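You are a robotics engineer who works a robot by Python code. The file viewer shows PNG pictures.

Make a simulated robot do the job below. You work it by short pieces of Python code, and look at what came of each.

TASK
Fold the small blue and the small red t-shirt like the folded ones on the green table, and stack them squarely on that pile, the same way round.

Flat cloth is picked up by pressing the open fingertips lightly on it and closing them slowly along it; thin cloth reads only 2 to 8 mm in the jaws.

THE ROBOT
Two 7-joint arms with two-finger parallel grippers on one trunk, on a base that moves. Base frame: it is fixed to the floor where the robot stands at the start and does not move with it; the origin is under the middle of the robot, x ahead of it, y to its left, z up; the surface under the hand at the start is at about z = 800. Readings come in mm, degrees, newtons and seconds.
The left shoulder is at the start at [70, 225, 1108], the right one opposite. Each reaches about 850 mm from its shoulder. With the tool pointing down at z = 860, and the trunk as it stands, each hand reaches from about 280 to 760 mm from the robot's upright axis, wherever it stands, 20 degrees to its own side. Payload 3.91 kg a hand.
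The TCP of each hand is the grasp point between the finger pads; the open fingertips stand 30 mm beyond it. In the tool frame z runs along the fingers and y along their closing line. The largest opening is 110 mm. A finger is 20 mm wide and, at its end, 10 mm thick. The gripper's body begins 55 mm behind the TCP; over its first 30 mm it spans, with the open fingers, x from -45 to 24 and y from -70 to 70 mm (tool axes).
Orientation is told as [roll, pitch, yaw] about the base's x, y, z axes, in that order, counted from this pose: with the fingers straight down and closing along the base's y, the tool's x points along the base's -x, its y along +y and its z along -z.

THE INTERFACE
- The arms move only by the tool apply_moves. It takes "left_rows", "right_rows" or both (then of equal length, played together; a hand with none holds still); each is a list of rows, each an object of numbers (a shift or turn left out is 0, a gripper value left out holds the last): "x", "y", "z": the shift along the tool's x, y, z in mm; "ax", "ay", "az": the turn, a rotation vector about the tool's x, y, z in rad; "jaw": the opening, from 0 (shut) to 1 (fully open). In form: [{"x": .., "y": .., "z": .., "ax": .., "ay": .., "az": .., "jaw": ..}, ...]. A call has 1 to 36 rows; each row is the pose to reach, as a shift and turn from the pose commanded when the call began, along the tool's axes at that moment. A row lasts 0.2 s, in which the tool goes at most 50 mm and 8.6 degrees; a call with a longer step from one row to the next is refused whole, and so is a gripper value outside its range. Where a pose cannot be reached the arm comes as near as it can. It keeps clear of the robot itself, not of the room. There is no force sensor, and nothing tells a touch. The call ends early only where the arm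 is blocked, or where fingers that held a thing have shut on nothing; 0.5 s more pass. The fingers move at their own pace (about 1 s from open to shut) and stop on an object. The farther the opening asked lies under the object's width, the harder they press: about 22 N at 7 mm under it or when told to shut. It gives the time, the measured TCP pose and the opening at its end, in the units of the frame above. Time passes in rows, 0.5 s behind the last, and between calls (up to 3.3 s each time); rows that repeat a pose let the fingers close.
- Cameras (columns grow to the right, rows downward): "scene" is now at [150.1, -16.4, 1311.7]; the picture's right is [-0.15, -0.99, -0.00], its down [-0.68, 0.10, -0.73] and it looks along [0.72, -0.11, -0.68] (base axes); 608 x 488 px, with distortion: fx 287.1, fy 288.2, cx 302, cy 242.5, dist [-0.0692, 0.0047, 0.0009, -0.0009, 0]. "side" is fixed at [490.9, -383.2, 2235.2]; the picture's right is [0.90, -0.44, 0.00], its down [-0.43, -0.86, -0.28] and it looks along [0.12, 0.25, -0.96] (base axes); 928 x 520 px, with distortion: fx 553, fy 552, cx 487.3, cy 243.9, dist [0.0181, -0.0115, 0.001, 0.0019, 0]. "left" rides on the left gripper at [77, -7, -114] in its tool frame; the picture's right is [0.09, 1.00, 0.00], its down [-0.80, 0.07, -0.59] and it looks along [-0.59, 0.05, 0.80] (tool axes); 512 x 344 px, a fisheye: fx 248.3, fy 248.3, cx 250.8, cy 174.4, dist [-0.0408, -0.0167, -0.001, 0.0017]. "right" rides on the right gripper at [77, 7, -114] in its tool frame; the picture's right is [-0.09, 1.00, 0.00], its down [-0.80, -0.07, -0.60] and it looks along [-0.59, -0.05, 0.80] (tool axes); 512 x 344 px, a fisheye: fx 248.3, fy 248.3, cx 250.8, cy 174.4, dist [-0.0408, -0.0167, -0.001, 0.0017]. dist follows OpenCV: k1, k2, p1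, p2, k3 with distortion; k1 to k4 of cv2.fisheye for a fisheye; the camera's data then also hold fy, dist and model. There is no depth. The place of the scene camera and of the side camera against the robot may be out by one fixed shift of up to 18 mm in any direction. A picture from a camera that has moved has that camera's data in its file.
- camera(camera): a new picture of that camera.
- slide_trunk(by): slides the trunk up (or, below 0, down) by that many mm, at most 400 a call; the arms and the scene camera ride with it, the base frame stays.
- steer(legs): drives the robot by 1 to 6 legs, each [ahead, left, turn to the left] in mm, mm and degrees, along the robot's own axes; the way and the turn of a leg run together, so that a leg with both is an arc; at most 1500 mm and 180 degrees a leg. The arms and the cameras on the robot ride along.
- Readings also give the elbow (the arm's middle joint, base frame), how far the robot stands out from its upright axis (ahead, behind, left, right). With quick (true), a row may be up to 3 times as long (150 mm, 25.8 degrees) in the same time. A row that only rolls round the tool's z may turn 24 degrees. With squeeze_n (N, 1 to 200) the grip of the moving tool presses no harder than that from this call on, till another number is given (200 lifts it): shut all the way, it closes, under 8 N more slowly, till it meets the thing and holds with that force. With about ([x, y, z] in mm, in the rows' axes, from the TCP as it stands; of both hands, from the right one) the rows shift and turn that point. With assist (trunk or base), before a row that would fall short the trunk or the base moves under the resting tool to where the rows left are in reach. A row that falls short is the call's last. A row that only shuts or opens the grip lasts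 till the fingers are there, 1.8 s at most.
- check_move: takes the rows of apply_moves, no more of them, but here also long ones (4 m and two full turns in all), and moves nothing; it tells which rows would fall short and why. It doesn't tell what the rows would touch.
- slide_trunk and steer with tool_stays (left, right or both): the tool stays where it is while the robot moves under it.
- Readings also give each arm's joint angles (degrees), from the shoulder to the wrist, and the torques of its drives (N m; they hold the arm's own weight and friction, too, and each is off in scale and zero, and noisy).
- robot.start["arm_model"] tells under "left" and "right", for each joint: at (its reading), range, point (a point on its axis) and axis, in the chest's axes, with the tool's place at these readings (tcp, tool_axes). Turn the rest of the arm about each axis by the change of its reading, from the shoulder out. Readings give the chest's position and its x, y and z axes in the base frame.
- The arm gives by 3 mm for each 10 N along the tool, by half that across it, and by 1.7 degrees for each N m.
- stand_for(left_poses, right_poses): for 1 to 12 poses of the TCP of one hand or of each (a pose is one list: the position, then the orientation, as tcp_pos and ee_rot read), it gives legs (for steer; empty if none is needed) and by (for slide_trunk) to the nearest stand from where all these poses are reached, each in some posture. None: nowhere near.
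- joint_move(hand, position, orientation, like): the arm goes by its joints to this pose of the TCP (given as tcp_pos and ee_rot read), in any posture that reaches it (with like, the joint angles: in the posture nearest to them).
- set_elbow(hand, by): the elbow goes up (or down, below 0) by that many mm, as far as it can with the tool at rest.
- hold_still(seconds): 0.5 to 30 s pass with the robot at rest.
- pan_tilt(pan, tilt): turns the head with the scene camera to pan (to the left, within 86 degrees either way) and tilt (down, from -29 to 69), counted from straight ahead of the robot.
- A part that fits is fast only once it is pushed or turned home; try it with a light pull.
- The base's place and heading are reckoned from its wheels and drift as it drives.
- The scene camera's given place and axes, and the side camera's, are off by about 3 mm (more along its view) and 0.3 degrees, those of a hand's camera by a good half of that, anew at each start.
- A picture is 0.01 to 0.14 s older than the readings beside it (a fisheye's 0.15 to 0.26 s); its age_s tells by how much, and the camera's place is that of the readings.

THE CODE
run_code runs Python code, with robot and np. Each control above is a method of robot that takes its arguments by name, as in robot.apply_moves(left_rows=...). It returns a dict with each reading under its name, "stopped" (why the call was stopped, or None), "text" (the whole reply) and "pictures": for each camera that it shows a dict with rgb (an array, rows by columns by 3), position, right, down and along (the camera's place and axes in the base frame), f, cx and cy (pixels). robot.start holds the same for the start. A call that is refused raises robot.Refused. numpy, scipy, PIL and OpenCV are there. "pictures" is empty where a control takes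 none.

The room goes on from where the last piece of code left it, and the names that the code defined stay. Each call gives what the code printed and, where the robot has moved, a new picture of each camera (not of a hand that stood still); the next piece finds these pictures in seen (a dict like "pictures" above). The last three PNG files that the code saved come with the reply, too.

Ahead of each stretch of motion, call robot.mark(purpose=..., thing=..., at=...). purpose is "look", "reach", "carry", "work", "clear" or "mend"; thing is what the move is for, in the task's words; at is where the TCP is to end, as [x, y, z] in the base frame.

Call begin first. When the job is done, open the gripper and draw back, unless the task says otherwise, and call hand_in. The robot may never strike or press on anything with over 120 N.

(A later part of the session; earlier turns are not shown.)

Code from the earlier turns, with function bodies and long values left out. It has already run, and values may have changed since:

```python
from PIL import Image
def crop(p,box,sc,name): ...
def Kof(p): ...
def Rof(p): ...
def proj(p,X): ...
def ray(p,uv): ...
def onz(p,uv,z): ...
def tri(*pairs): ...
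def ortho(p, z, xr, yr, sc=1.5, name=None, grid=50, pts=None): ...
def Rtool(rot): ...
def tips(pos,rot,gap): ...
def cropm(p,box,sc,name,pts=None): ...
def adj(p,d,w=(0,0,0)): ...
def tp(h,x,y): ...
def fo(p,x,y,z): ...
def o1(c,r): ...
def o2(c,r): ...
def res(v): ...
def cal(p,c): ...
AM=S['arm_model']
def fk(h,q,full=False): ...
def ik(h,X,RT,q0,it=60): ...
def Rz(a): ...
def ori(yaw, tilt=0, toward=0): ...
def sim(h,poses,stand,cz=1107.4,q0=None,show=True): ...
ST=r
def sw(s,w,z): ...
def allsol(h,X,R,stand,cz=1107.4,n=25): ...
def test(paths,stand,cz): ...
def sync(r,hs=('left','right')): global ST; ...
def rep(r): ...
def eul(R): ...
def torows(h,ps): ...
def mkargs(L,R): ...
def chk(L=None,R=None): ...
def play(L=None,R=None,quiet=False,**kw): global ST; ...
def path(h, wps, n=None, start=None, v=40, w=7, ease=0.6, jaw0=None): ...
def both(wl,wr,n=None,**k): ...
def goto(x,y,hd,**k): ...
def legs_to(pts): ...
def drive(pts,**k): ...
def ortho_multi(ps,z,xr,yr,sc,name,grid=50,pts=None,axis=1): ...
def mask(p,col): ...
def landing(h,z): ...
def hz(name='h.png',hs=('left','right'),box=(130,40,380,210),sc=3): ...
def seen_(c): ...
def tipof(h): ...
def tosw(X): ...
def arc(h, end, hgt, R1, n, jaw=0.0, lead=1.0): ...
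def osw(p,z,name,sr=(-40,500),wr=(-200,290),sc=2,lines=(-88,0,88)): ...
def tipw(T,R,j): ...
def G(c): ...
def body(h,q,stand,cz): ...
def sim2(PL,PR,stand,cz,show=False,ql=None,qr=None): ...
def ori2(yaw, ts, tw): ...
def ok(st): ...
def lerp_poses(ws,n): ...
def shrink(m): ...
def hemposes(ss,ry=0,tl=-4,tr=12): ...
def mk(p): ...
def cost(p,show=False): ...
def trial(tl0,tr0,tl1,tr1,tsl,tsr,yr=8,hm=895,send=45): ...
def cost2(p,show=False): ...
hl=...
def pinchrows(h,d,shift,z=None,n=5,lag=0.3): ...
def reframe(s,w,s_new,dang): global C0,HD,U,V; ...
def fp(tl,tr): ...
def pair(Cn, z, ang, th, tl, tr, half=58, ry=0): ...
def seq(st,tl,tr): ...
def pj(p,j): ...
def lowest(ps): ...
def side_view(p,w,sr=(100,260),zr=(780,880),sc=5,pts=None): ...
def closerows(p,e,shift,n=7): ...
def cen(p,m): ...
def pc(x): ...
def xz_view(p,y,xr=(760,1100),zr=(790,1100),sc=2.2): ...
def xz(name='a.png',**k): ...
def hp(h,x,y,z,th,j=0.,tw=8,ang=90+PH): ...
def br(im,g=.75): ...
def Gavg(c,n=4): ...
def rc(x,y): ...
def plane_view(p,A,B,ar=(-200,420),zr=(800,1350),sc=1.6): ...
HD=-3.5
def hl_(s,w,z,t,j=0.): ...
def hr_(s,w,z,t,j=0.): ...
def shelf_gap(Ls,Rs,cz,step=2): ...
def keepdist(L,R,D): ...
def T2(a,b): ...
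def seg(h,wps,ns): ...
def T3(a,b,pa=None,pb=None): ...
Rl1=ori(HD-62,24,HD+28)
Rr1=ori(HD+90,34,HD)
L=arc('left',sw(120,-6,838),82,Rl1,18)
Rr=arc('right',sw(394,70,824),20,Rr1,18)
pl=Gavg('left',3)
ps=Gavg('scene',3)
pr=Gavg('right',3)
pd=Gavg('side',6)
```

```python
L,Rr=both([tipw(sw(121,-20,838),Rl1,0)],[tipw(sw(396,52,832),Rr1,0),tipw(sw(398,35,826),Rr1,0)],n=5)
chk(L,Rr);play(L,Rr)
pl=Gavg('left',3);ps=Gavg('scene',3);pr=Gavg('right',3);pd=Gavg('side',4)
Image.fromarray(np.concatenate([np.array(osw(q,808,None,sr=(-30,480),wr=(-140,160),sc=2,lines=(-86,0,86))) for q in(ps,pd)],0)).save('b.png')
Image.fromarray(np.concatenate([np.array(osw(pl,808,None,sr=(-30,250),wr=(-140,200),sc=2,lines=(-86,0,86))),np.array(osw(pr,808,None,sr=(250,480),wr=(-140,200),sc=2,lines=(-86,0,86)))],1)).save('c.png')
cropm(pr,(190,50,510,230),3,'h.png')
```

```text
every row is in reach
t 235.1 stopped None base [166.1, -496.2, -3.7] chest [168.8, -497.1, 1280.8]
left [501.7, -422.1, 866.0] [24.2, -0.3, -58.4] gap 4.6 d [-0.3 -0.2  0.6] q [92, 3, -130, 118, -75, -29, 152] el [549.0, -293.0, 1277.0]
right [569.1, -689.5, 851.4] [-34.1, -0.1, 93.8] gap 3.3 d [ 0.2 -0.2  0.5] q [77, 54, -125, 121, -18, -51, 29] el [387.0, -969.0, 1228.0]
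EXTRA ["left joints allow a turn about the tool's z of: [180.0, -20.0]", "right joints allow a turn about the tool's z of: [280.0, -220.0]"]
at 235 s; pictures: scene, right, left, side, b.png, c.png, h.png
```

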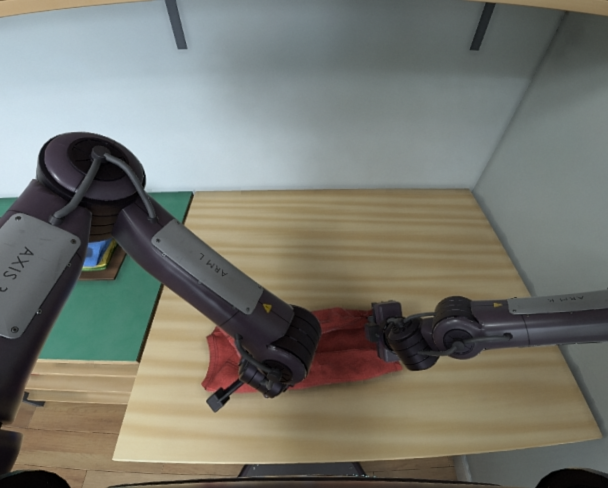

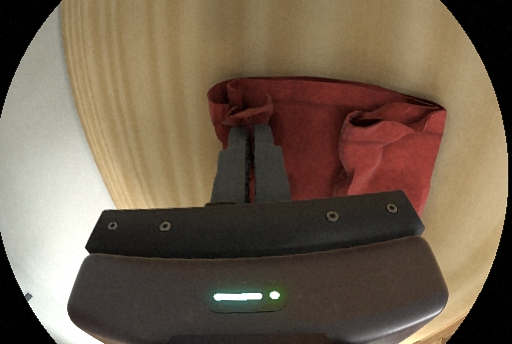

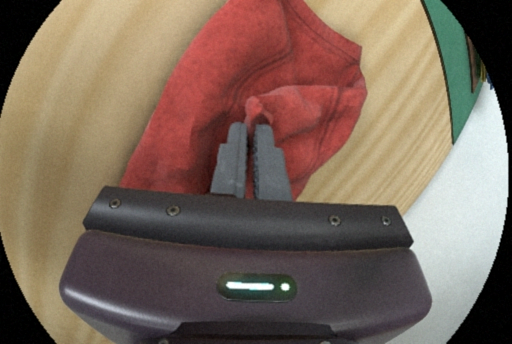

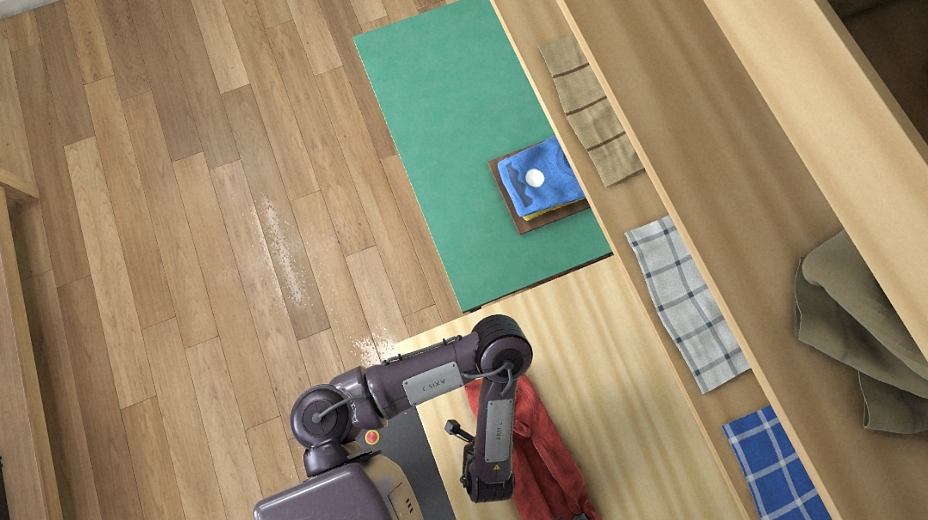

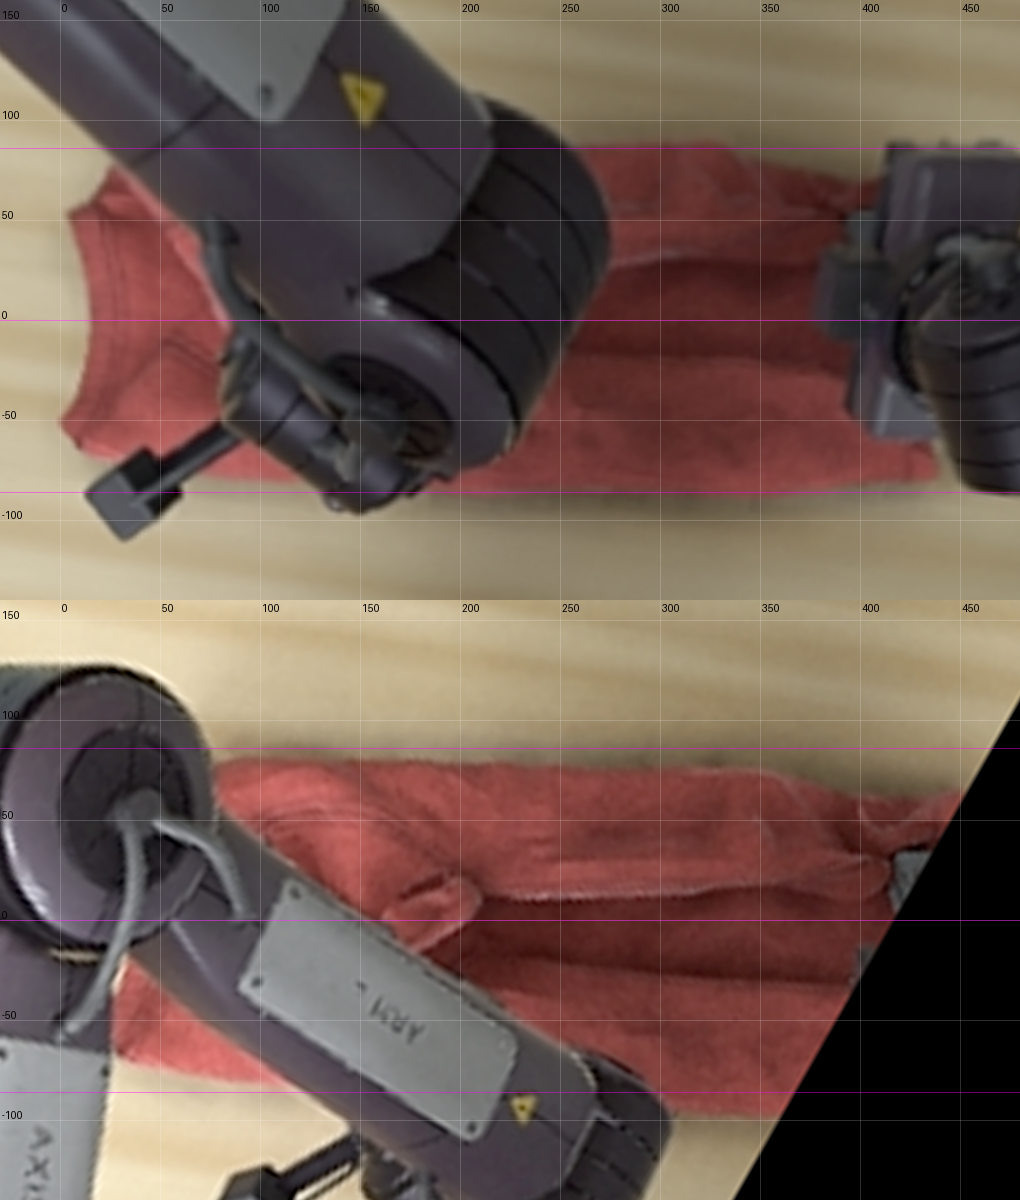

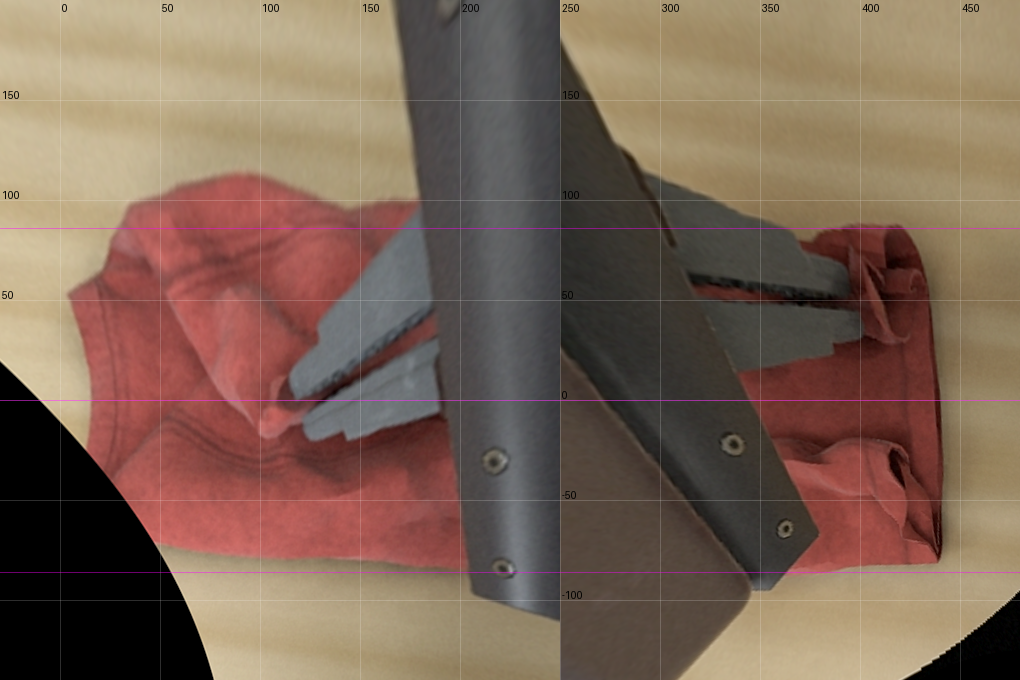

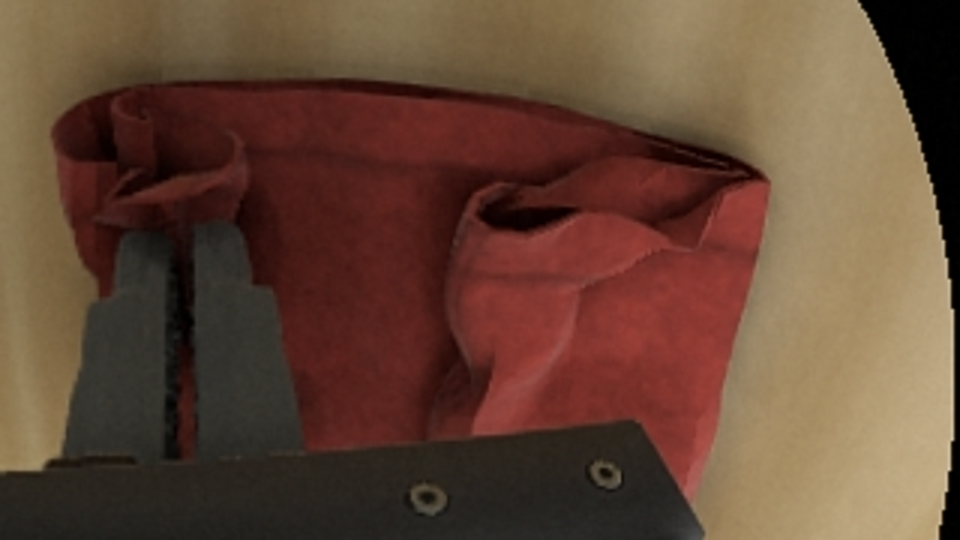

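```python
Rl2=ori(HD-72,22,HD+20)
wl=[tipw(sw(121,-15,835),Rl1,0),tipw(sw(123,-22,838),ori(HD-65,24,HD+25),.30),tipw(sw(134,-52,840),Rl2,.33),tipw(sw(150,-62,895),ori(HD-88,8,HD),.33)]
wr=[tipw(sw(398,47,823),Rr1,0),tipw(sw(398,43,826),Rr1,.28),tipw(sw(398,16,829),Rr1,.30),tipw(sw(404,0,885),ori(HD+90,14,HD),.32)]
L=seg('left',wl,(2,4,3,4));Rr=seg('right',wr,(2,4,3,4))
r=chk(L,Rr);print(np.round(lowest(L)),np.round(lowest(Rr)))
if r['text'].startswith('every row'):
    robot.mark(purpose="clear",thing="far fold of the small red t-shirt",at=[float(v) for v in L[-1][0]])
    play(L,Rr)
    pl=Gavg('left',3);ps=Gavg('scene',3);pr=Gavg('right',3);pd=Gavg('side',4)
    Image.fromarray(np.concatenate([np.array(osw(q,808,None,sr=(-30,480),wr=(-140,160),sc=2,lines=(-86,0,86))) for q in(ps,pd)],0)).save('b.png')
    Image.fromarray(np.concatenate([np.array(osw(pl,808,None,sr=(-30,250),wr=(-140,200),sc=2,lines=(-86,0,86))),np.array(osw(pr,808,None,sr=(250,480),wr=(-140,200),sc=2,lines=(-86,0,86)))],1)).save('c.png')
```

```text
every row is in reach
[832. 831. 830. 829. 828. 827. 828. 829. 829. 844. 860. 875. 891.] [819. 817. 816. 815. 813. 812. 813. 813. 814. 830. 846. 862. 878.]
t 238.3 stopped None base [166.1, -496.2, -3.7] chest [169.3, -496.2, 1281.4]
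left [468.9, -447.5, 925.2] [8.3, -0.4, -84.3] gap 36.6 d [ 0.6 -0.   0.5] q [101, 16, -122, 130, -64, -17, 119] el [542.0, -227.0, 1329.0]
right [544.6, -696.6, 914.5] [-13.9, -0.1, 93.5] gap 33.7 d [0.7 0.4 0.4] q [84, 54, -107, 124, -66, -28, 59] el [397.0, -966.0, 1255.0]
EXTRA ["left joints allow a turn about the tool's z of: [300.0, -60.0]", "right joints allow a turn about the tool's z of: [110.0, -240.0]"]
at 238 s; pictures: scene, right, left, side, b.png, c.png
```

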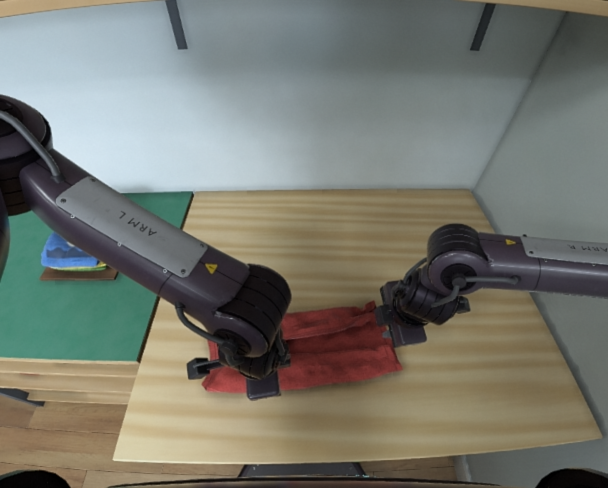

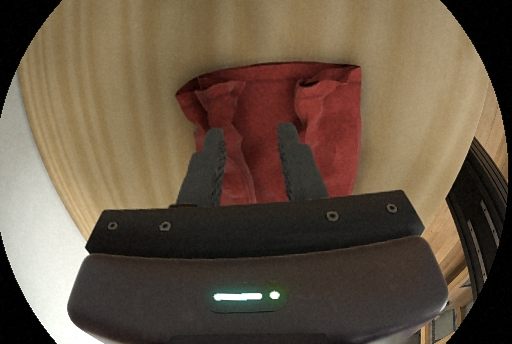

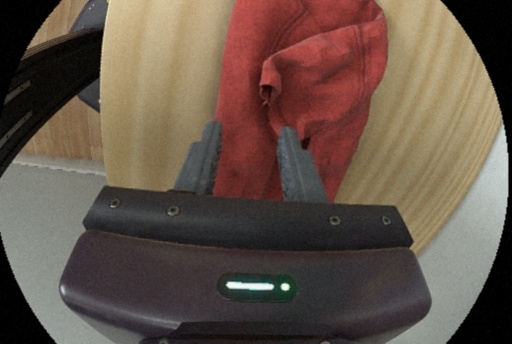

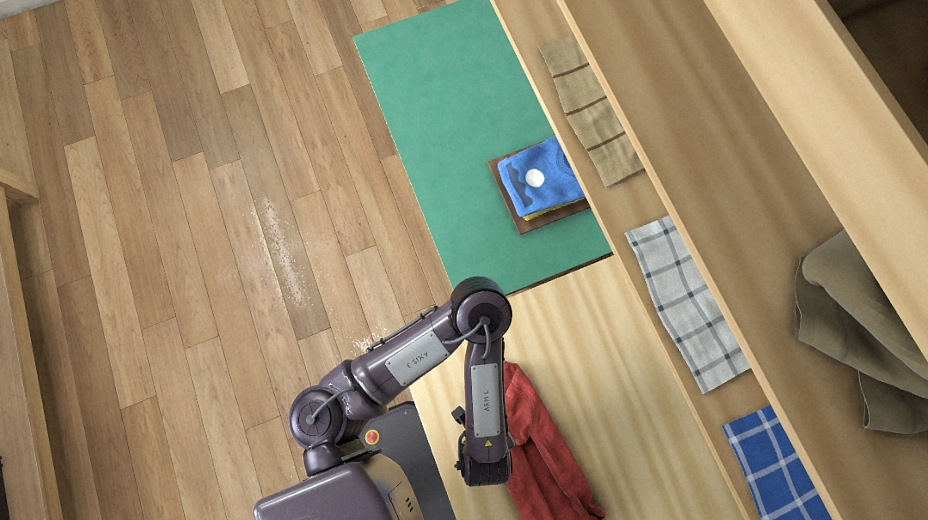

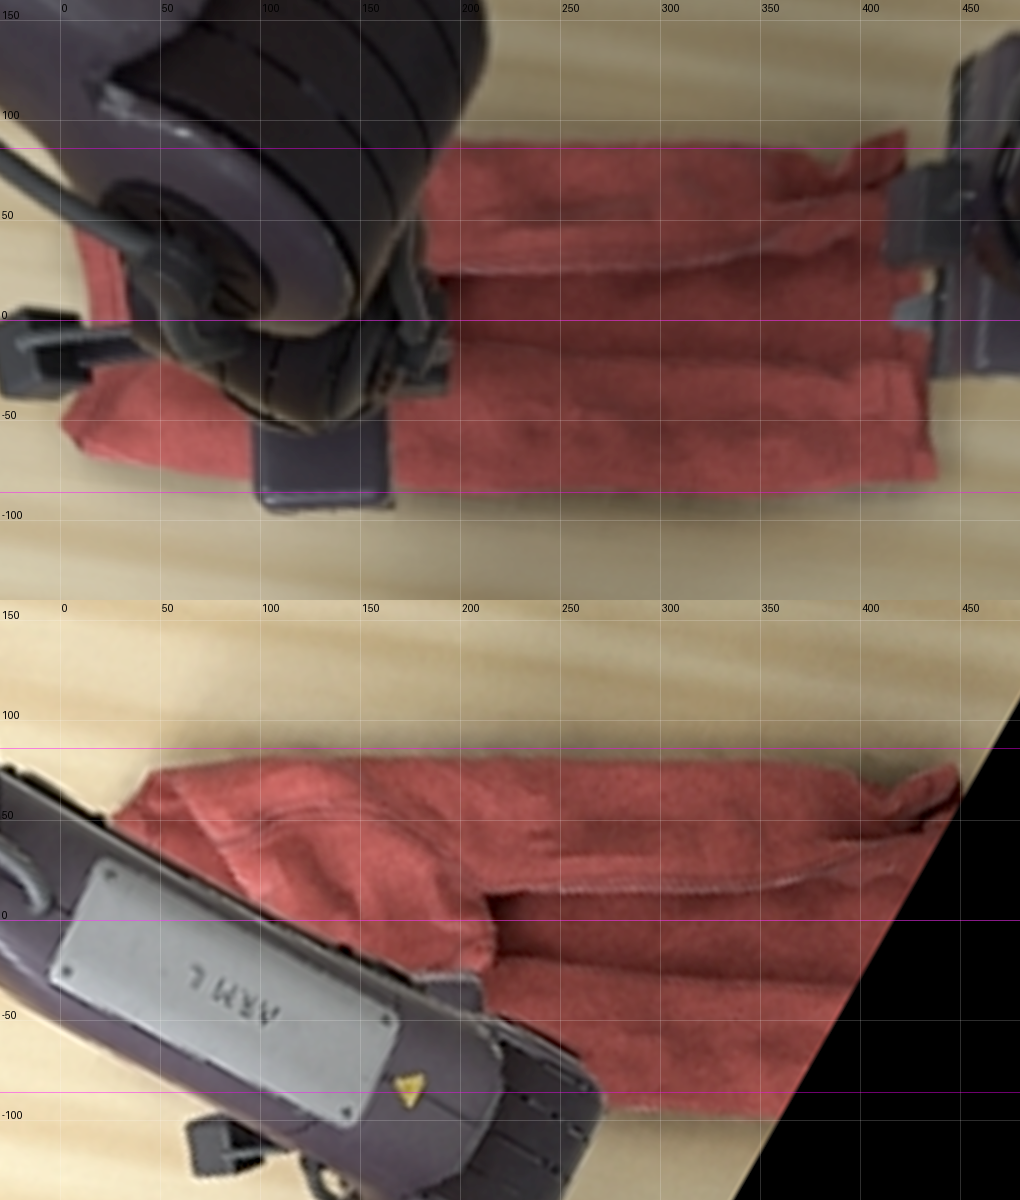

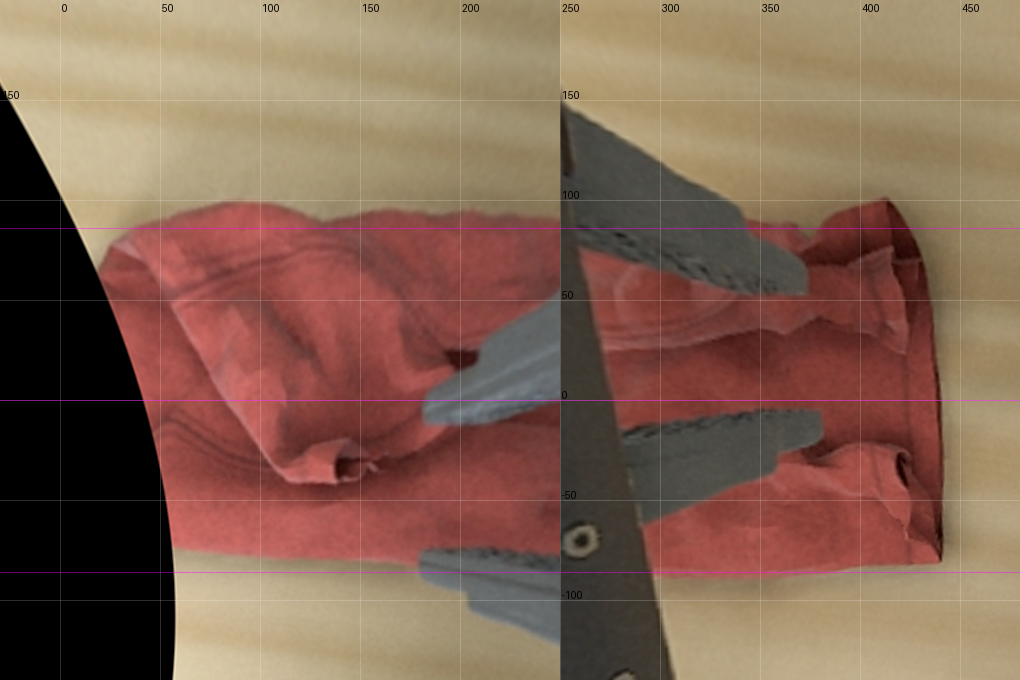

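```python
def HL(s,w,z,ts,tw,j=0.): return tipw(sw(s,w,z),ori2(HD-180,ts,tw),j)
def HR(s,w,z,ts,tw,j=0.): return tipw(sw(s,w,z),ori2(HD,ts,tw),j)
S1=(90,-510,-14.5);S2=(-38,-423,-3.5)
wl_,wr_=60,-54
PL=[HL(418,wl_,850,0,5),HL(418,wl_,802,0,5),HL(385,wl_,870,3,8),HL(300,wl_,915,6,12),HL(200,wl_,920,10,14)]
PR=[HR(424,wr_,850,0,13),HR(424,wr_,802,0,13),HR(390,wr_,870,3,18),HR(304,wr_,915,5,24),HR(202,wr_,920,8,28)]
QL=ST['left_joint angles'];QR=ST['right_joint angles']
print(sim2(PL,PR,S1,1281,show=True))
PL2=[HL(200,wl_,920,10,14),HL(120,wl_,895,16,14),HL(60,wl_,855,20,14),HL(38,wl_,828,22,14),HL(-15,wl_,828,22,14)]
PR2=[HR(202,wr_,920,8,28),HR(120,wr_,895,12,28),HR(60,wr_,855,14,28),HR(38,wr_,828,15,28),HR(-15,wr_,828,15,28)]
print(sim2(PL2,PR2,S2,1281,show=True))
```

```text
[  84.  -14. -118.   44.  -66.   10.  -10.] [ 72.  37. -96. 105. -67. -27. 134.] (0, 0, 10) ymin -1022.0
[  73.  -17. -110.   29.  -67.    0.  -22.] [ 63.  36. -93.  99. -62. -32. 126.] (0, 0, 25) ymin -1015.0
[  84.    1. -106.   64.  -69.   -6.   -8.] [ 73.  32. -96. 109. -72. -35. 144.] (0, 0, 28) ymin -1003.0
[  92.   22. -108.   93.  -67.  -11.   -0.] [  86.   12. -105.  112.  -77.  -33.  170.] (0, 0, 36) ymin -920.0
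[  90.   46. -106.  111.  -63.  -18.   -9.] [  80.   -6. -101.   97.  -84.  -39.  172.] (0, 33, 33) ymin -824.0
[(0, 0, 10), (0, 0, 25), (0, 0, 28), (0, 0, 36), (0, 33, 33)]
[  93.    0. -116.   55.  -55.    8.  -21.] [ 82.  20. -98.  97. -77. -38. 156.] (0, 0, 19) ymin -808.0
[  85.   21. -105.   69.  -52.   -2.  -32.] [  79.    0. -100.   80.  -81.  -39.  161.] (0, 0, 28) ymin -708.0
[ 76.  32. -98.  72. -48.  -3. -43.] [ 60. -10. -84.  61. -80. -62. 144.] (0, 0, 32) ymin -708.0
[ 70.  35. -94.  70. -45.  -2. -49.] [ 47. -11. -73.  58. -58. -78. 115.] (0, 0, 47) ymin -708.0
[ 68.  41. -90.  71. -46.  -1. -55.] [ 45. -19. -72.  51. -37. -80.  95.] (0, 0, 47) ymin -708.0
[(0, 0, 19), (0, 0, 28), (0, 0, 32), (0, 0, 47), (0, 0, 47)]
at 238 s; pictures: none, as the robot has not moved
```

```python
import time
print([(j['range']) for j in robot.start['arm_model']['right']['joints']] if 'joints' in robot.start['arm_model']['right'] else robot.start['arm_model']['right'].keys())
t0=time.time();sim2(PL,PR,S1,1281);print(time.time()-t0)
```

```text
dict_keys(['at', 'range', 'point', 'axis', 'slides', 'tcp', 'tool_axes'])
0.14586281776428223
at 238 s; pictures: none, as the robot has not moved
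```

```python
print(AM['right']['range'])
def plan(twl,twr,ts=15):
    PL=[HL(418,wl_,802,0,twl[0]),HL(330,wl_,900,4,twl[1]),HL(200,wl_,920,8,twl[1]),HL(100,wl_,885,12,twl[2]),HL(36,wl_,828,ts,twl[2]),HL(-5,wl_,828,ts,twl[2])]
    PR=[HR(424,wr_,802,0,twr[0]),HR(330,wr_,900,4,twr[1]),HR(200,wr_,920,8,twr[1]),HR(100,wr_,885,10,twr[2]),HR(36,wr_,828,ts,twr[2]),HR(-5,wr_,828,ts,twr[2])]
    return PL,PR
res=[];t0=time.time()
PL,PR=plan((10,14,14),(19,28,28),12)
for w_ in(-470,-520,-570):
  for s_ in(100,150,200,250):
    for hd in(-25,-12,0,12):
      for cz in(1281,1180):
        c=sw(s_,w_,0);o=sim2(PL,PR,(c[0],c[1],HD+hd),cz)
        res.append((sum(a+b for a,b,d in o),min(d for a,b,d in o),w_,s_,hd,cz,o))
res.sort(key=lambda r:r[0]-2*min(r[1],15))
for r in res[:10]:print(r)
print(time.time()-t0)
```

```text
[[-66.0, 170.0], [-23.0, 147.0], [-147.0, 147.0], [2.0, 144.0], [-84.0, 84.0], [-115.0, 115.0], [-172.0, 172.0]]
(33, 19, -470, 100, -25, 1281, [(33, 0, 19), (0, 0, 44), (0, 0, 46), (0, 0, 44), (0, 0, 46), (0, 0, 46)])
(66, 33, -470, 150, -25, 1281, [(0, 0, 33), (0, 0, 45), (0, 0, 46), (0, 18, 34), (0, 4, 48), (0, 44, 63)])
(51, -2, -520, 100, -25, 1180, [(26, 0, -2), (0, 0, 37), (0, 0, 46), (0, 0, 46), (0, 0, 46), (0, 25, 58)])
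(74, 9, -520, 100, -25, 1281, [(52, 0, 9), (0, 0, 46), (0, 0, 44), (0, 0, 40), (0, 0, 46), (0, 22, 57)])
(80, 6, -470, 100, -25, 1180, [(8, 0, 6), (0, 0, 37), (0, 0, 46), (0, 17, 39), (0, 55, 48), (0, 0, 46)])
(106, 27, -470, 200, -12, 1281, [(0, 0, 37), (0, 0, 42), (0, 38, 27), (0, 24, 39), (0, 0, 46), (0, 44, 58)])
(110, 19, -470, 150, -25, 1180, [(0, 0, 19), (0, 0, 40), (0, 12, 41), (0, 39, 46), (0, 8, 50), (0, 51, 66)])
(127, 13, -520, 200, -12, 1281, [(44, 0, 13), (0, 0, 25), (0, 0, 39), (0, 0, 46), (0, 21, 54), (0, 62, 66)])
(123, 11, -570, 150, -12, 1180, [(91, 0, 18), (0, 0, 11), (0, 0, 34), (0, 0, 33), (0, 0, 46), (0, 32, 61)])
(110, 1, -520, 150, -25, 1281, [(10, 0, 1), (0, 0, 46), (0, 0, 46), (0, 0, 46), (0, 31, 61), (0, 69, 75)])
17.034093141555786
at 238 s; pictures: none, as the robot has not moved
```

```python
res=[];t0=time.time()
for twl,twr in[((10,14,14),(19,28,28))]:
 PL,PR=plan(twl,twr,15)
 for w_ in(-400,-430,-460,-490):
  for s_ in(40,70,100,130):
    for hd in(-55,-45,-35,-27):
      for cz in(1281,):
        c=sw(s_,w_,0)
        if ok(c)<320: continue
        o=sim2(PL,PR,(c[0],c[1],HD+hd),cz)
        res.append((sum(a+b for a,b,d in o),min(d for a,b,d in o),w_,s_,hd,cz,o))
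res.sort(key=lambda r:r[0]-1*min(r[1],40))
for r in res[:14]:print(r)
print(time.time()-t0)
```

```text
(0, 37, -430, 40, -45, 1281, [(0, 0, 37), (0, 0, 46), (0, 0, 46), (0, 0, 42), (0, 0, 46), (0, 0, 46)])
(2, 37, -400, 70, -35, 1281, [(0, 0, 37), (0, 0, 46), (0, 0, 46), (0, 2, 44), (0, 0, 46), (0, 0, 46)])
(0, 34, -430, 70, -35, 1281, [(0, 0, 34), (0, 0, 46), (0, 0, 46), (0, 0, 42), (0, 0, 46), (0, 0, 46)])
(15, 37, -400, 70, -45, 1281, [(0, 0, 37), (0, 0, 46), (0, 0, 46), (0, 10, 39), (0, 0, 46), (0, 5, 48)])
(16, 34, -460, 40, -45, 1281, [(0, 0, 34), (0, 0, 46), (0, 0, 46), (0, 0, 46), (0, 0, 46), (0, 16, 55)])
(24, 37, -430, 40, -55, 1281, [(0, 0, 37), (0, 0, 46), (0, 0, 46), (0, 0, 46), (0, 0, 46), (0, 24, 60)])
(15, 28, -430, 100, -27, 1281, [(7, 0, 28), (0, 0, 46), (0, 0, 46), (0, 8, 42), (0, 0, 46), (0, 0, 46)])
(26, 37, -430, 70, -45, 1281, [(0, 0, 37), (0, 0, 46), (0, 0, 46), (0, 2, 38), (0, 0, 46), (0, 24, 58)])
(29, 37, -400, 70, -55, 1281, [(0, 0, 37), (0, 0, 46), (0, 0, 46), (0, 0, 46), (0, 0, 46), (0, 29, 61)])
(30, 37, -400, 100, -35, 1281, [(0, 0, 37), (0, 0, 46), (0, 0, 46), (0, 24, 50), (0, 0, 46), (0, 6, 48)])
(33, 37, -430, 100, -35, 1281, [(0, 0, 37), (0, 0, 46), (0, 0, 46), (0, 12, 39), (0, 0, 46), (0, 21, 55)])
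(34, 37, -400, 100, -45, 1281, [(0, 0, 37), (0, 0, 46), (0, 0, 46), (0, 0, 46), (0, 0, 46), (0, 34, 61)])
(10, 8, -460, 70, -35, 1281, [(1, 0, 8), (0, 0, 46), (0, 0, 46), (0, 0, 41), (0, 0, 46), (0, 9, 50)])
(18, 15, -430, 40, -35, 1281, [(18, 0, 15), (0, 0, 46), (0, 0, 46), (0, 0, 44), (0, 0, 46), (0, 0, 46)])
10.18213677406311
at 238 s; pictures: none, as the robot has not moved
```

```python
def dense(twl=(8,14,14),twr=(18,27,27),ts=15):
    wl=[HL(418,wl_,850,0,twl[0]),HL(418,wl_,802,0,twl[0]),HL(395,wl_,860,2,twl[0]+2),HL(330,wl_,905,4,twl[1]),HL(265,wl_,920,6,twl[1]),HL(200,wl_,920,8,twl[1]),HL(150,wl_,905,10,twl[1]),HL(100,wl_,885,12,twl[2]),HL(60,wl_,855,ts,twl[2]),HL(36,wl_,828,ts,twl[2]),HL(-10,wl_,828,ts,twl[2]),HL(-20,wl_,890,ts,twl[2])]
    wr=[HR(424,wr_,850,0,twr[0]),HR(424,wr_,802,0,twr[0]),HR(400,wr_,860,2,twr[0]+3),HR(333,wr_,905,4,twr[1]),HR(267,wr_,920,6,twr[1]),HR(200,wr_,920,8,twr[1]),HR(150,wr_,905,10,twr[1]),HR(100,wr_,885,12,twr[2]),HR(60,wr_,855,ts,twr[2]),HR(36,wr_,828,ts,twr[2]),HR(-10,wr_,828,ts,twr[2]),HR(-20,wr_,890,ts,twr[2])]
    return wl,wr
PL,PR=dense()
for (w_,s_,hd) in[(-425,60,-38),(-425,50,-42),(-415,70,-36)]:
    c=sw(s_,w_,0);print(w_,s_,hd,c.round(),ok(c).round());sim2(PL,PR,(c[0],c[1],HD+hd),1281,show=True)
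```

```text
-425 60 -38 [ 104. -381.    0.] 337.0
[  83.   -9. -119.   38.  -67.    9.    0.] [ 71.  32. -93.  91. -59. -21. 104.] (0, 0, 38) ymin -920.0
[  74.  -15. -115.   21.  -66.    5.  -10.] [ 64.  30. -92.  85. -53. -24.  97.] (0, 0, 41) ymin -909.0
[  83.    2. -107.   54.  -70.   -6.    2.] [ 67.  32. -89.  97. -60. -29. 106.] (0, 0, 44) ymin -917.0
[  93.   18. -111.   84.  -70.  -10.   15.] [ 69.  28. -89. 108. -64. -39. 119.] (0, 0, 44) ymin -908.0
[  96.   31. -113.  101.  -69.  -13.   18.] [ 78.  14. -97. 109. -71. -39. 139.] (0, 0, 44) ymin -869.0
[  95.   47. -111.  114.  -68.  -20.   14.] [  83.   -2. -103.  105.  -75.  -37.  155.] (0, 0, 44) ymin -804.0
[  87.   60. -106.  121.  -66.  -26.    6.] [  81.  -14. -105.   97.  -80.  -39.  161.] (0, 0, 44) ymin -747.0
[  75.   74. -100.  125.  -58.  -30.   -7.] [  72.  -23. -105.   86.  -84.  -45.  161.] (0, 2, 40) ymin -694.0
[ 62.  84. -96. 125. -42. -30. -22.] [ 29. -15. -83.  82. -51. -92.  94.] (0, 0, 44) ymin -664.0
[ 52.  86. -93. 123. -34. -29. -30.] [ 31. -17. -91.  77. -35. -88.  86.] (0, 0, 44) ymin -663.0
[ 45.  94. -91. 124. -27. -25. -37.] [ 28. -23. -98.  71. -11. -88.  68.] (0, 0, 44) ymin -663.0
[ 48. 104. -84. 132. -37. -20. -32.] [ 28. -23. -96.  80.  -1. -97.  56.] (0, 7, 48) ymin -663.0
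-425 50 -42 [ 104. -371.    0.] 331.0
[  85.   -4. -119.   43.  -67.    8.    3.] [ 72.  26. -94.  86. -59. -20. 101.] (0, 0, 41) ymin -901.0
[  75.   -8. -110.   28.  -67.    0.   -8.] [ 65.  25. -92.  80. -54. -22.  94.] (0, 0, 41) ymin -889.0
[  83.    7. -107.   57.  -70.   -6.    4.] [ 68.  27. -89.  92. -60. -28. 102.] (0, 0, 44) ymin -899.0
[  93.   22. -112.   86.  -70.  -10.   17.] [ 70.  24. -89. 104. -63. -37. 115.] (0, 0, 44) ymin -893.0
[  96.   36. -113.  103.  -69.  -14.   19.] [ 77.  12. -96. 106. -70. -39. 133.] (0, 0, 44) ymin -859.0
[  95.   51. -111.  116.  -69.  -20.   16.] [  81.   -3. -101.  102.  -74.  -38.  149.] (0, 0, 44) ymin -801.0
[  86.   64. -106.  122.  -66.  -27.    7.] [  78.  -14. -103.   95.  -79.  -41.  154.] (0, 0, 44) ymin -747.0
[ 74.  78. -99. 127. -58. -31.  -6.] [  68.  -23. -102.   85.  -84.  -49.  154.] (0, 1, 38) ymin -695.0
[ 60.  88. -96. 127. -40. -30. -22.] [ 30. -16. -85.  82. -51. -90.  93.] (0, 0, 44) ymin -657.0
[ 50.  90. -94. 125. -31. -30. -29.] [ 31. -18. -93.  77. -33. -86.  83.] (0, 0, 44) ymin -651.0
[ 43.  98. -92. 126. -23. -25. -36.] [  27.  -23. -100.   72.   -3.  -87.   59.] (0, 0, 44) ymin -647.0
[ 45. 108. -85. 134. -32. -20. -31.] [ 28. -23. -98.  81.   4. -95.  50.] (0, 11, 50) ymin -647.0
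-415 70 -36 [ 115. -391.    0.] 335.0
[  84.  -10. -118.   41.  -67.    8.    2.] [ 71.  35. -94.  96. -59. -23. 107.] (0, 0, 38) ymin -936.0
[  74.  -14. -110.   26.  -67.   -1.  -10.] [ 63.  34. -92.  90. -53. -26.  99.] (0, 0, 41) ymin -925.0
[  83.    1. -107.   56.  -71.   -7.    3.] [ 66.  35. -89. 101. -60. -31. 108.] (0, 0, 44) ymin -932.0
[  93.   16. -112.   86.  -70.  -10.   16.] [ 69.  30. -90. 112. -66. -41. 123.] (0, 0, 44) ymin -921.0
[  97.   30. -113.  103.  -69.  -14.   19.] [ 80.  15. -99. 112. -72. -39. 145.] (0, 0, 44) ymin -877.0
[  95.   45. -112.  115.  -68.  -20.   15.] [  85.   -3. -105.  107.  -77.  -37.  161.] (0, 0, 44) ymin -805.0
[  87.   58. -107.  122.  -66.  -26.    7.] [  82.  -15. -106.   99.  -81.  -38.  167.] (0, 0, 44) ymin -746.0
[  76.   72. -100.  126.  -58.  -30.   -7.] [  74.  -23. -107.   89.  -84.  -43.  166.] (0, 8, 41) ymin -698.0
[ 62.  83. -96. 126. -42. -31. -23.] [ 28. -14. -83.  84. -50. -94.  95.] (0, 0, 44) ymin -674.0
[ 52.  85. -93. 124. -34. -30. -31.] [ 30. -16. -91.  79. -35. -90.  88.] (0, 0, 44) ymin -674.0
[ 45.  94. -91. 125. -27. -25. -38.] [ 28. -22. -98.  72. -15. -90.  74.] (0, 0, 44) ymin -674.0
[ 48. 103. -84. 133. -37. -21. -33.] [ 28. -23. -96.  80.  -2. -98.  59.] (0, 5, 46) ymin -674.0
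at 238 s; pictures: none, as the robot has not moved
```

```python
robot.mark(purpose="reach",thing="hem of the small red t-shirt",at=[float(v) for v in sw(420,0,880)])
drive([(104,-371,-37)])
print(tosw(tipof('left')),tosw(tipof('right')))
pl=Gavg('left',2);ps=Gavg('scene',3);pr=Gavg('right',2)
osw(ps,806,'b.png',sr=(-30,480),wr=(-140,160),sc=2,lines=(-86,0,86))
```

```text
t 240.7 stopped None base [104.0, -370.4, -38.3] chest [105.5, -371.7, 1281.4]
left [379.3, -501.2, 925.4] [8.2, -0.4, -119.0] gap 36.6 d [0. 0. 0.] q [101, 16, -122, 130, -64, -17, 119] el [565.0, -362.0, 1329.0]
right [300.3, -749.7, 914.5] [-14.0, -0.1, 58.9] gap 33.7 d [0. 0. 0.] q [84, 54, -107, 124, -66, -28, 59] el [26.9, -888.0, 1255.0]
[ 200.2 -155. ] [ 444.6 -247.8]
at 241 s; pictures: scene, right, left, side, b.png
```

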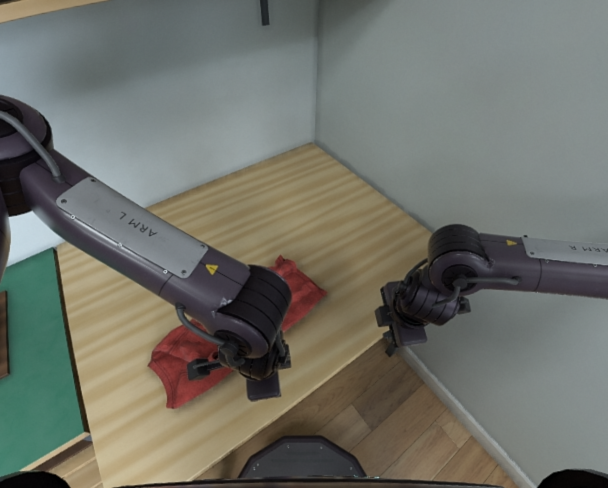

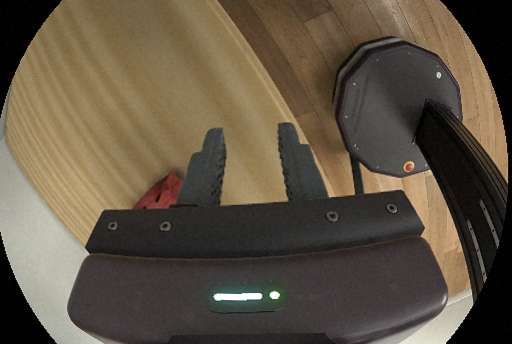

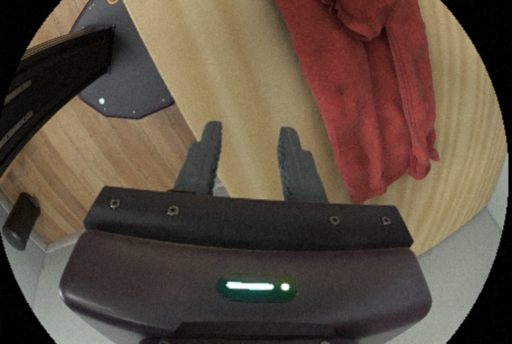

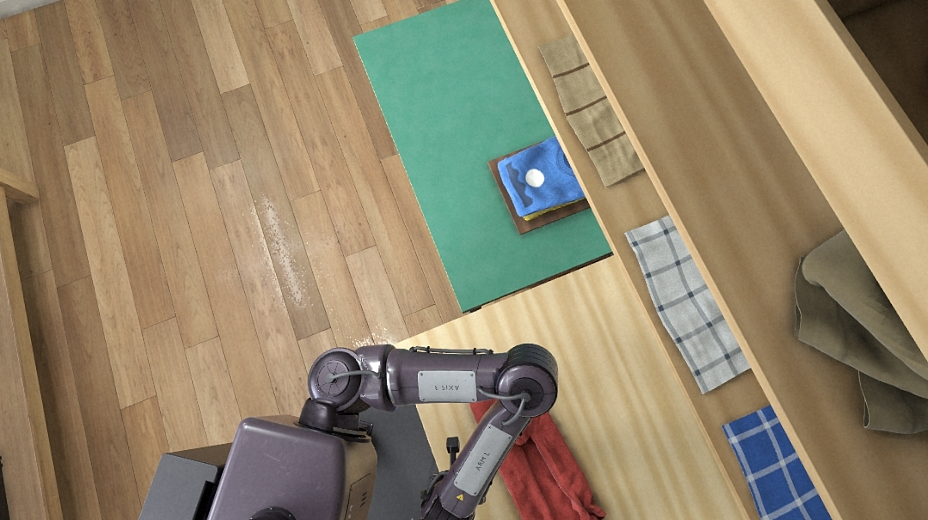

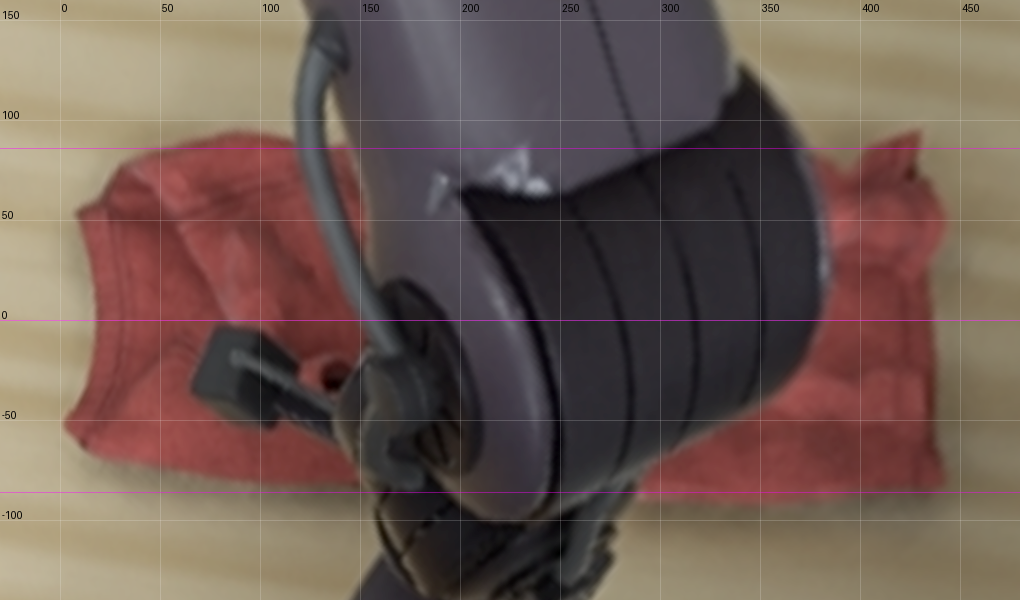

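```python
L,Rr=both([tipw(sw(320,-20,905),ori2(HD-155,0,6),.36),HL(418,60,860,0,8,.36)],[tipw(sw(432,-150,895),ori2(HD+22,0,16),.36),HR(424,-54,860,0,18,.36)])
print(len(L));r=chk(L,Rr)
QL=ST['left_joint angles'];QR=ST['right_joint angles'];SB=tuple(ST['robot x, y, heading'])
o=sim2(L,Rr,SB,1281);print(o)
if r['text'].startswith('every row') and min(d for a,b,d in o)>20:
    play(L,Rr);hl(803)
    ps=Gavg('scene',3);pl=Gavg('left',3);pr=Gavg('right',3)
    Image.fromarray(np.concatenate([np.array(osw(q,804,None,sr=(340,480),wr=(-120,120),sc=3,lines=(-86,0,86))) for q in(ps,pl,pr)],1)).save('b.png')
```

```text
11
every row is in reach
[(0, 0, 143), (0, 0, 137), (0, 0, 128), (0, 0, 119), (0, 0, 109), (0, 0, 98), (0, 0, 86), (0, 0, 72), (0, 0, 58), (0, 0, 48), (0, 0, 41)]
t 243.5 stopped None base [103.9, -370.2, -38.4] chest [107.3, -372.5, 1281.4]
left [608.5, -707.1, 889.6] [-0.1, 7.8, -176.2] gap 39.6 d [ 0.7 -0.3 -0.1] q [90, -4, -126, 49, -63, 15, 10] el [509.0, -447.0, 1269.0]
right [490.0, -720.0, 888.7] [-0.1, -17.8, 3.8] gap 39.6 d [0.7 0.7 0.2] q [75, 27, -96, 89, -59, -18, 104] el [155.0, -846.0, 1208.0]
EXTRA ["left joints allow a turn about the tool's z of: [200.0, -190.0]", "right joints allow a turn about the tool's z of: [100.0, -170.0]"]
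at 244 s; pictures: scene, right, left, side, h.png, b.png
```

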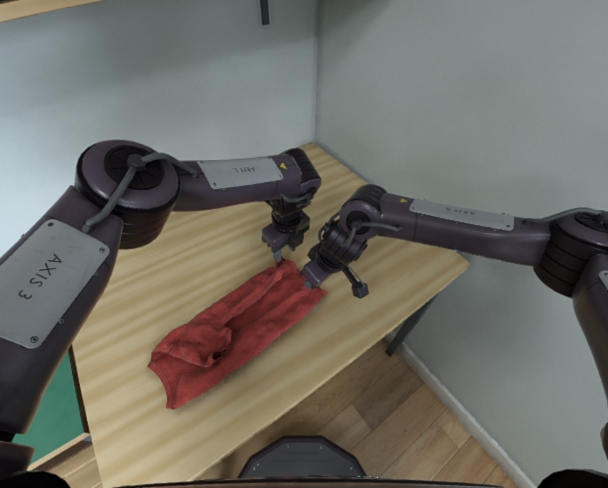

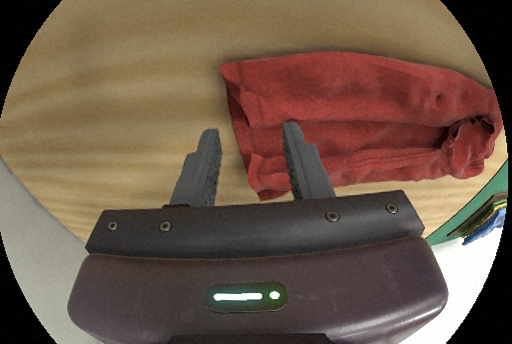

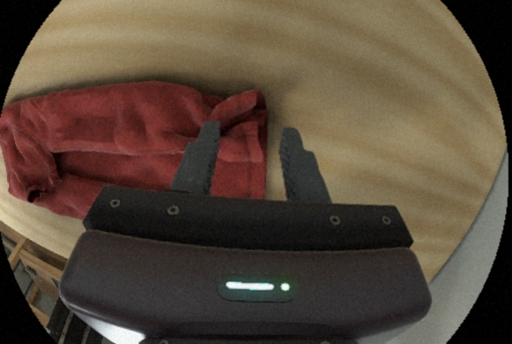

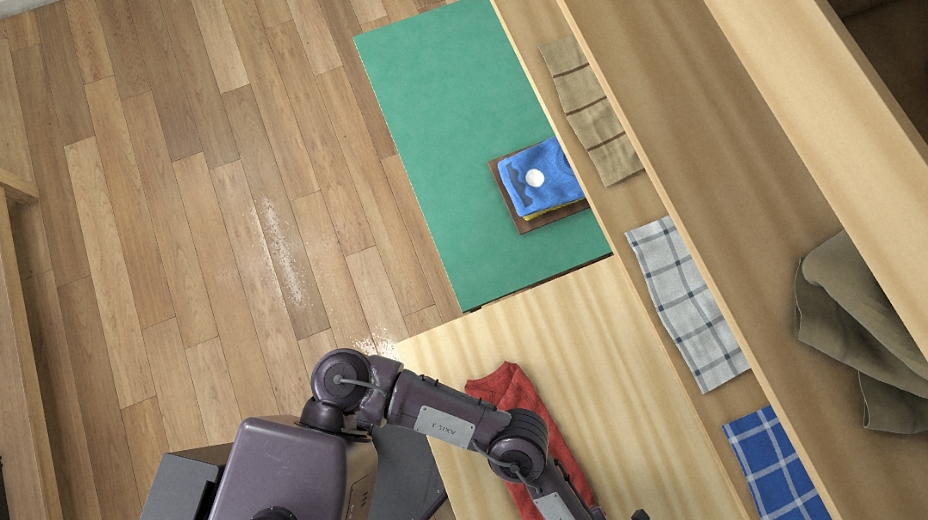

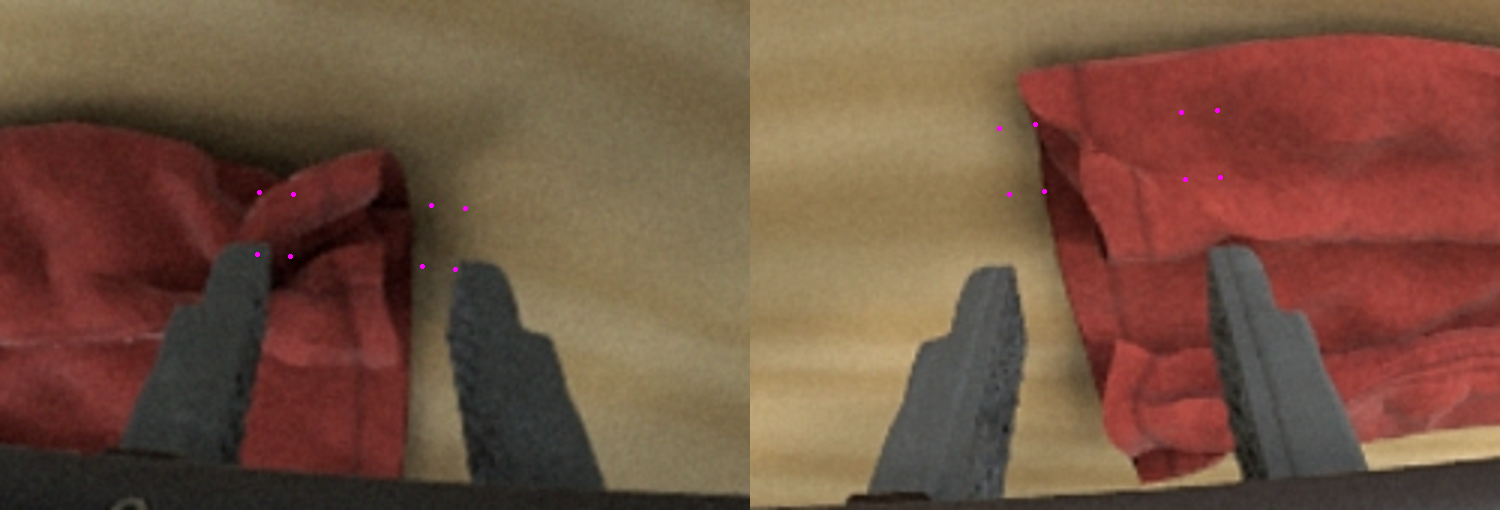

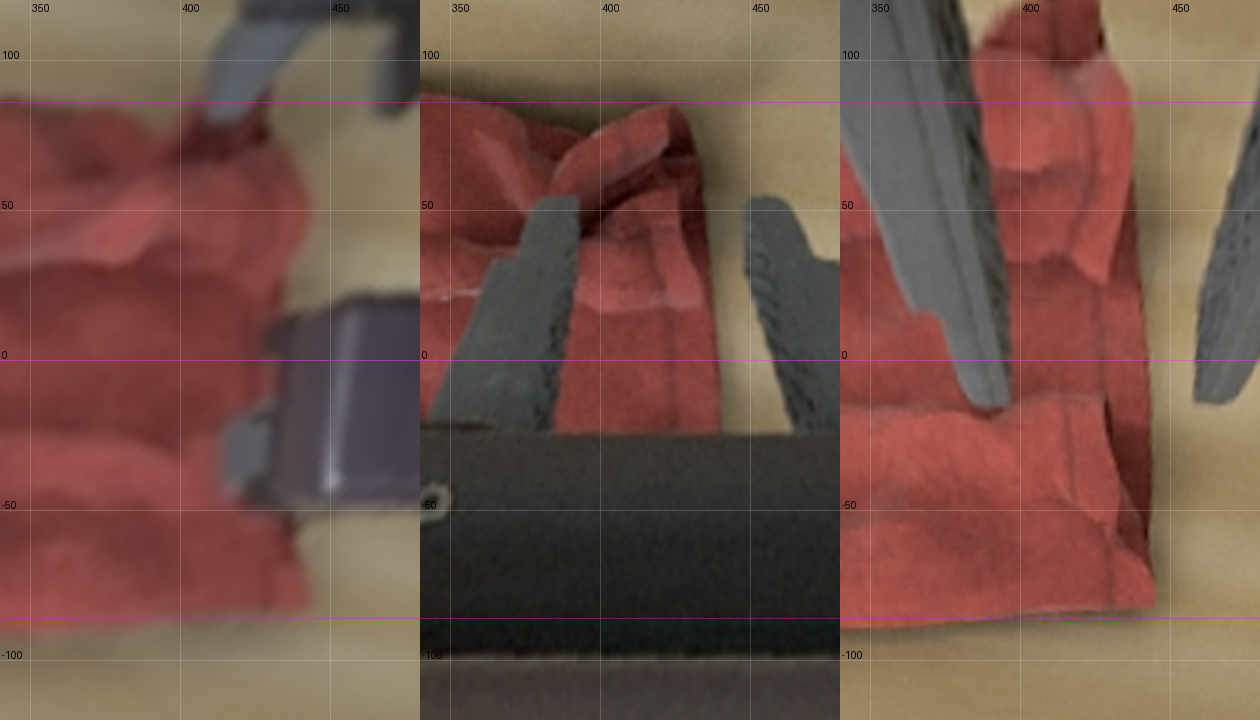

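```python
L,Rr=both([HL(411,56,835,0,6,.36),HL(411,56,802,0,6,.36)],[HR(420,-55,835,0,14,.36),HR(420,-55,802.5,0,14,.36)],n=7,ease=.7)
r=chk(L,Rr);QL=ST['left_joint angles'];QR=ST['right_joint angles'];o=sim2(L,Rr,SB,1281);print(o)
if r['text'].startswith('every row') and min(d for a,b,d in o)>15:
    robot.mark(purpose="reach",thing="hem of the small red t-shirt",at=[float(v) for v in L[-1][0]])
    play(L,Rr);hz()
```

```text
every row is in reach
[(0, 0, 39), (0, 0, 35), (0, 0, 32), (0, 0, 31), (0, 0, 31), (0, 0, 31), (0, 0, 31)]
t 245.3 stopped None base [103.9, -370.2, -38.4] chest [105.6, -371.4, 1280.8]
left [604.9, -701.1, 834.8] [-0.1, 6.2, -176.2] gap 39.6 d [ 0.6 -1.1  3. ] q [81, -6, -126, 39, -60, 13, 5] el [497.0, -452.0, 1224.1]
right [490.7, -716.4, 835.0] [-0.1, -14.2, 3.9] gap 39.6 d [0.6 0.2 3.4] q [71, 22, -98, 79, -57, -18, 100] el [173.0, -827.0, 1183.0]
EXTRA ["left joints allow a turn about the tool's z of: [190.0, -310.0]", "right joints allow a turn about the tool's z of: [150.0, -160.0]"]
at 245 s; pictures: scene, right, left, side, h.png
```

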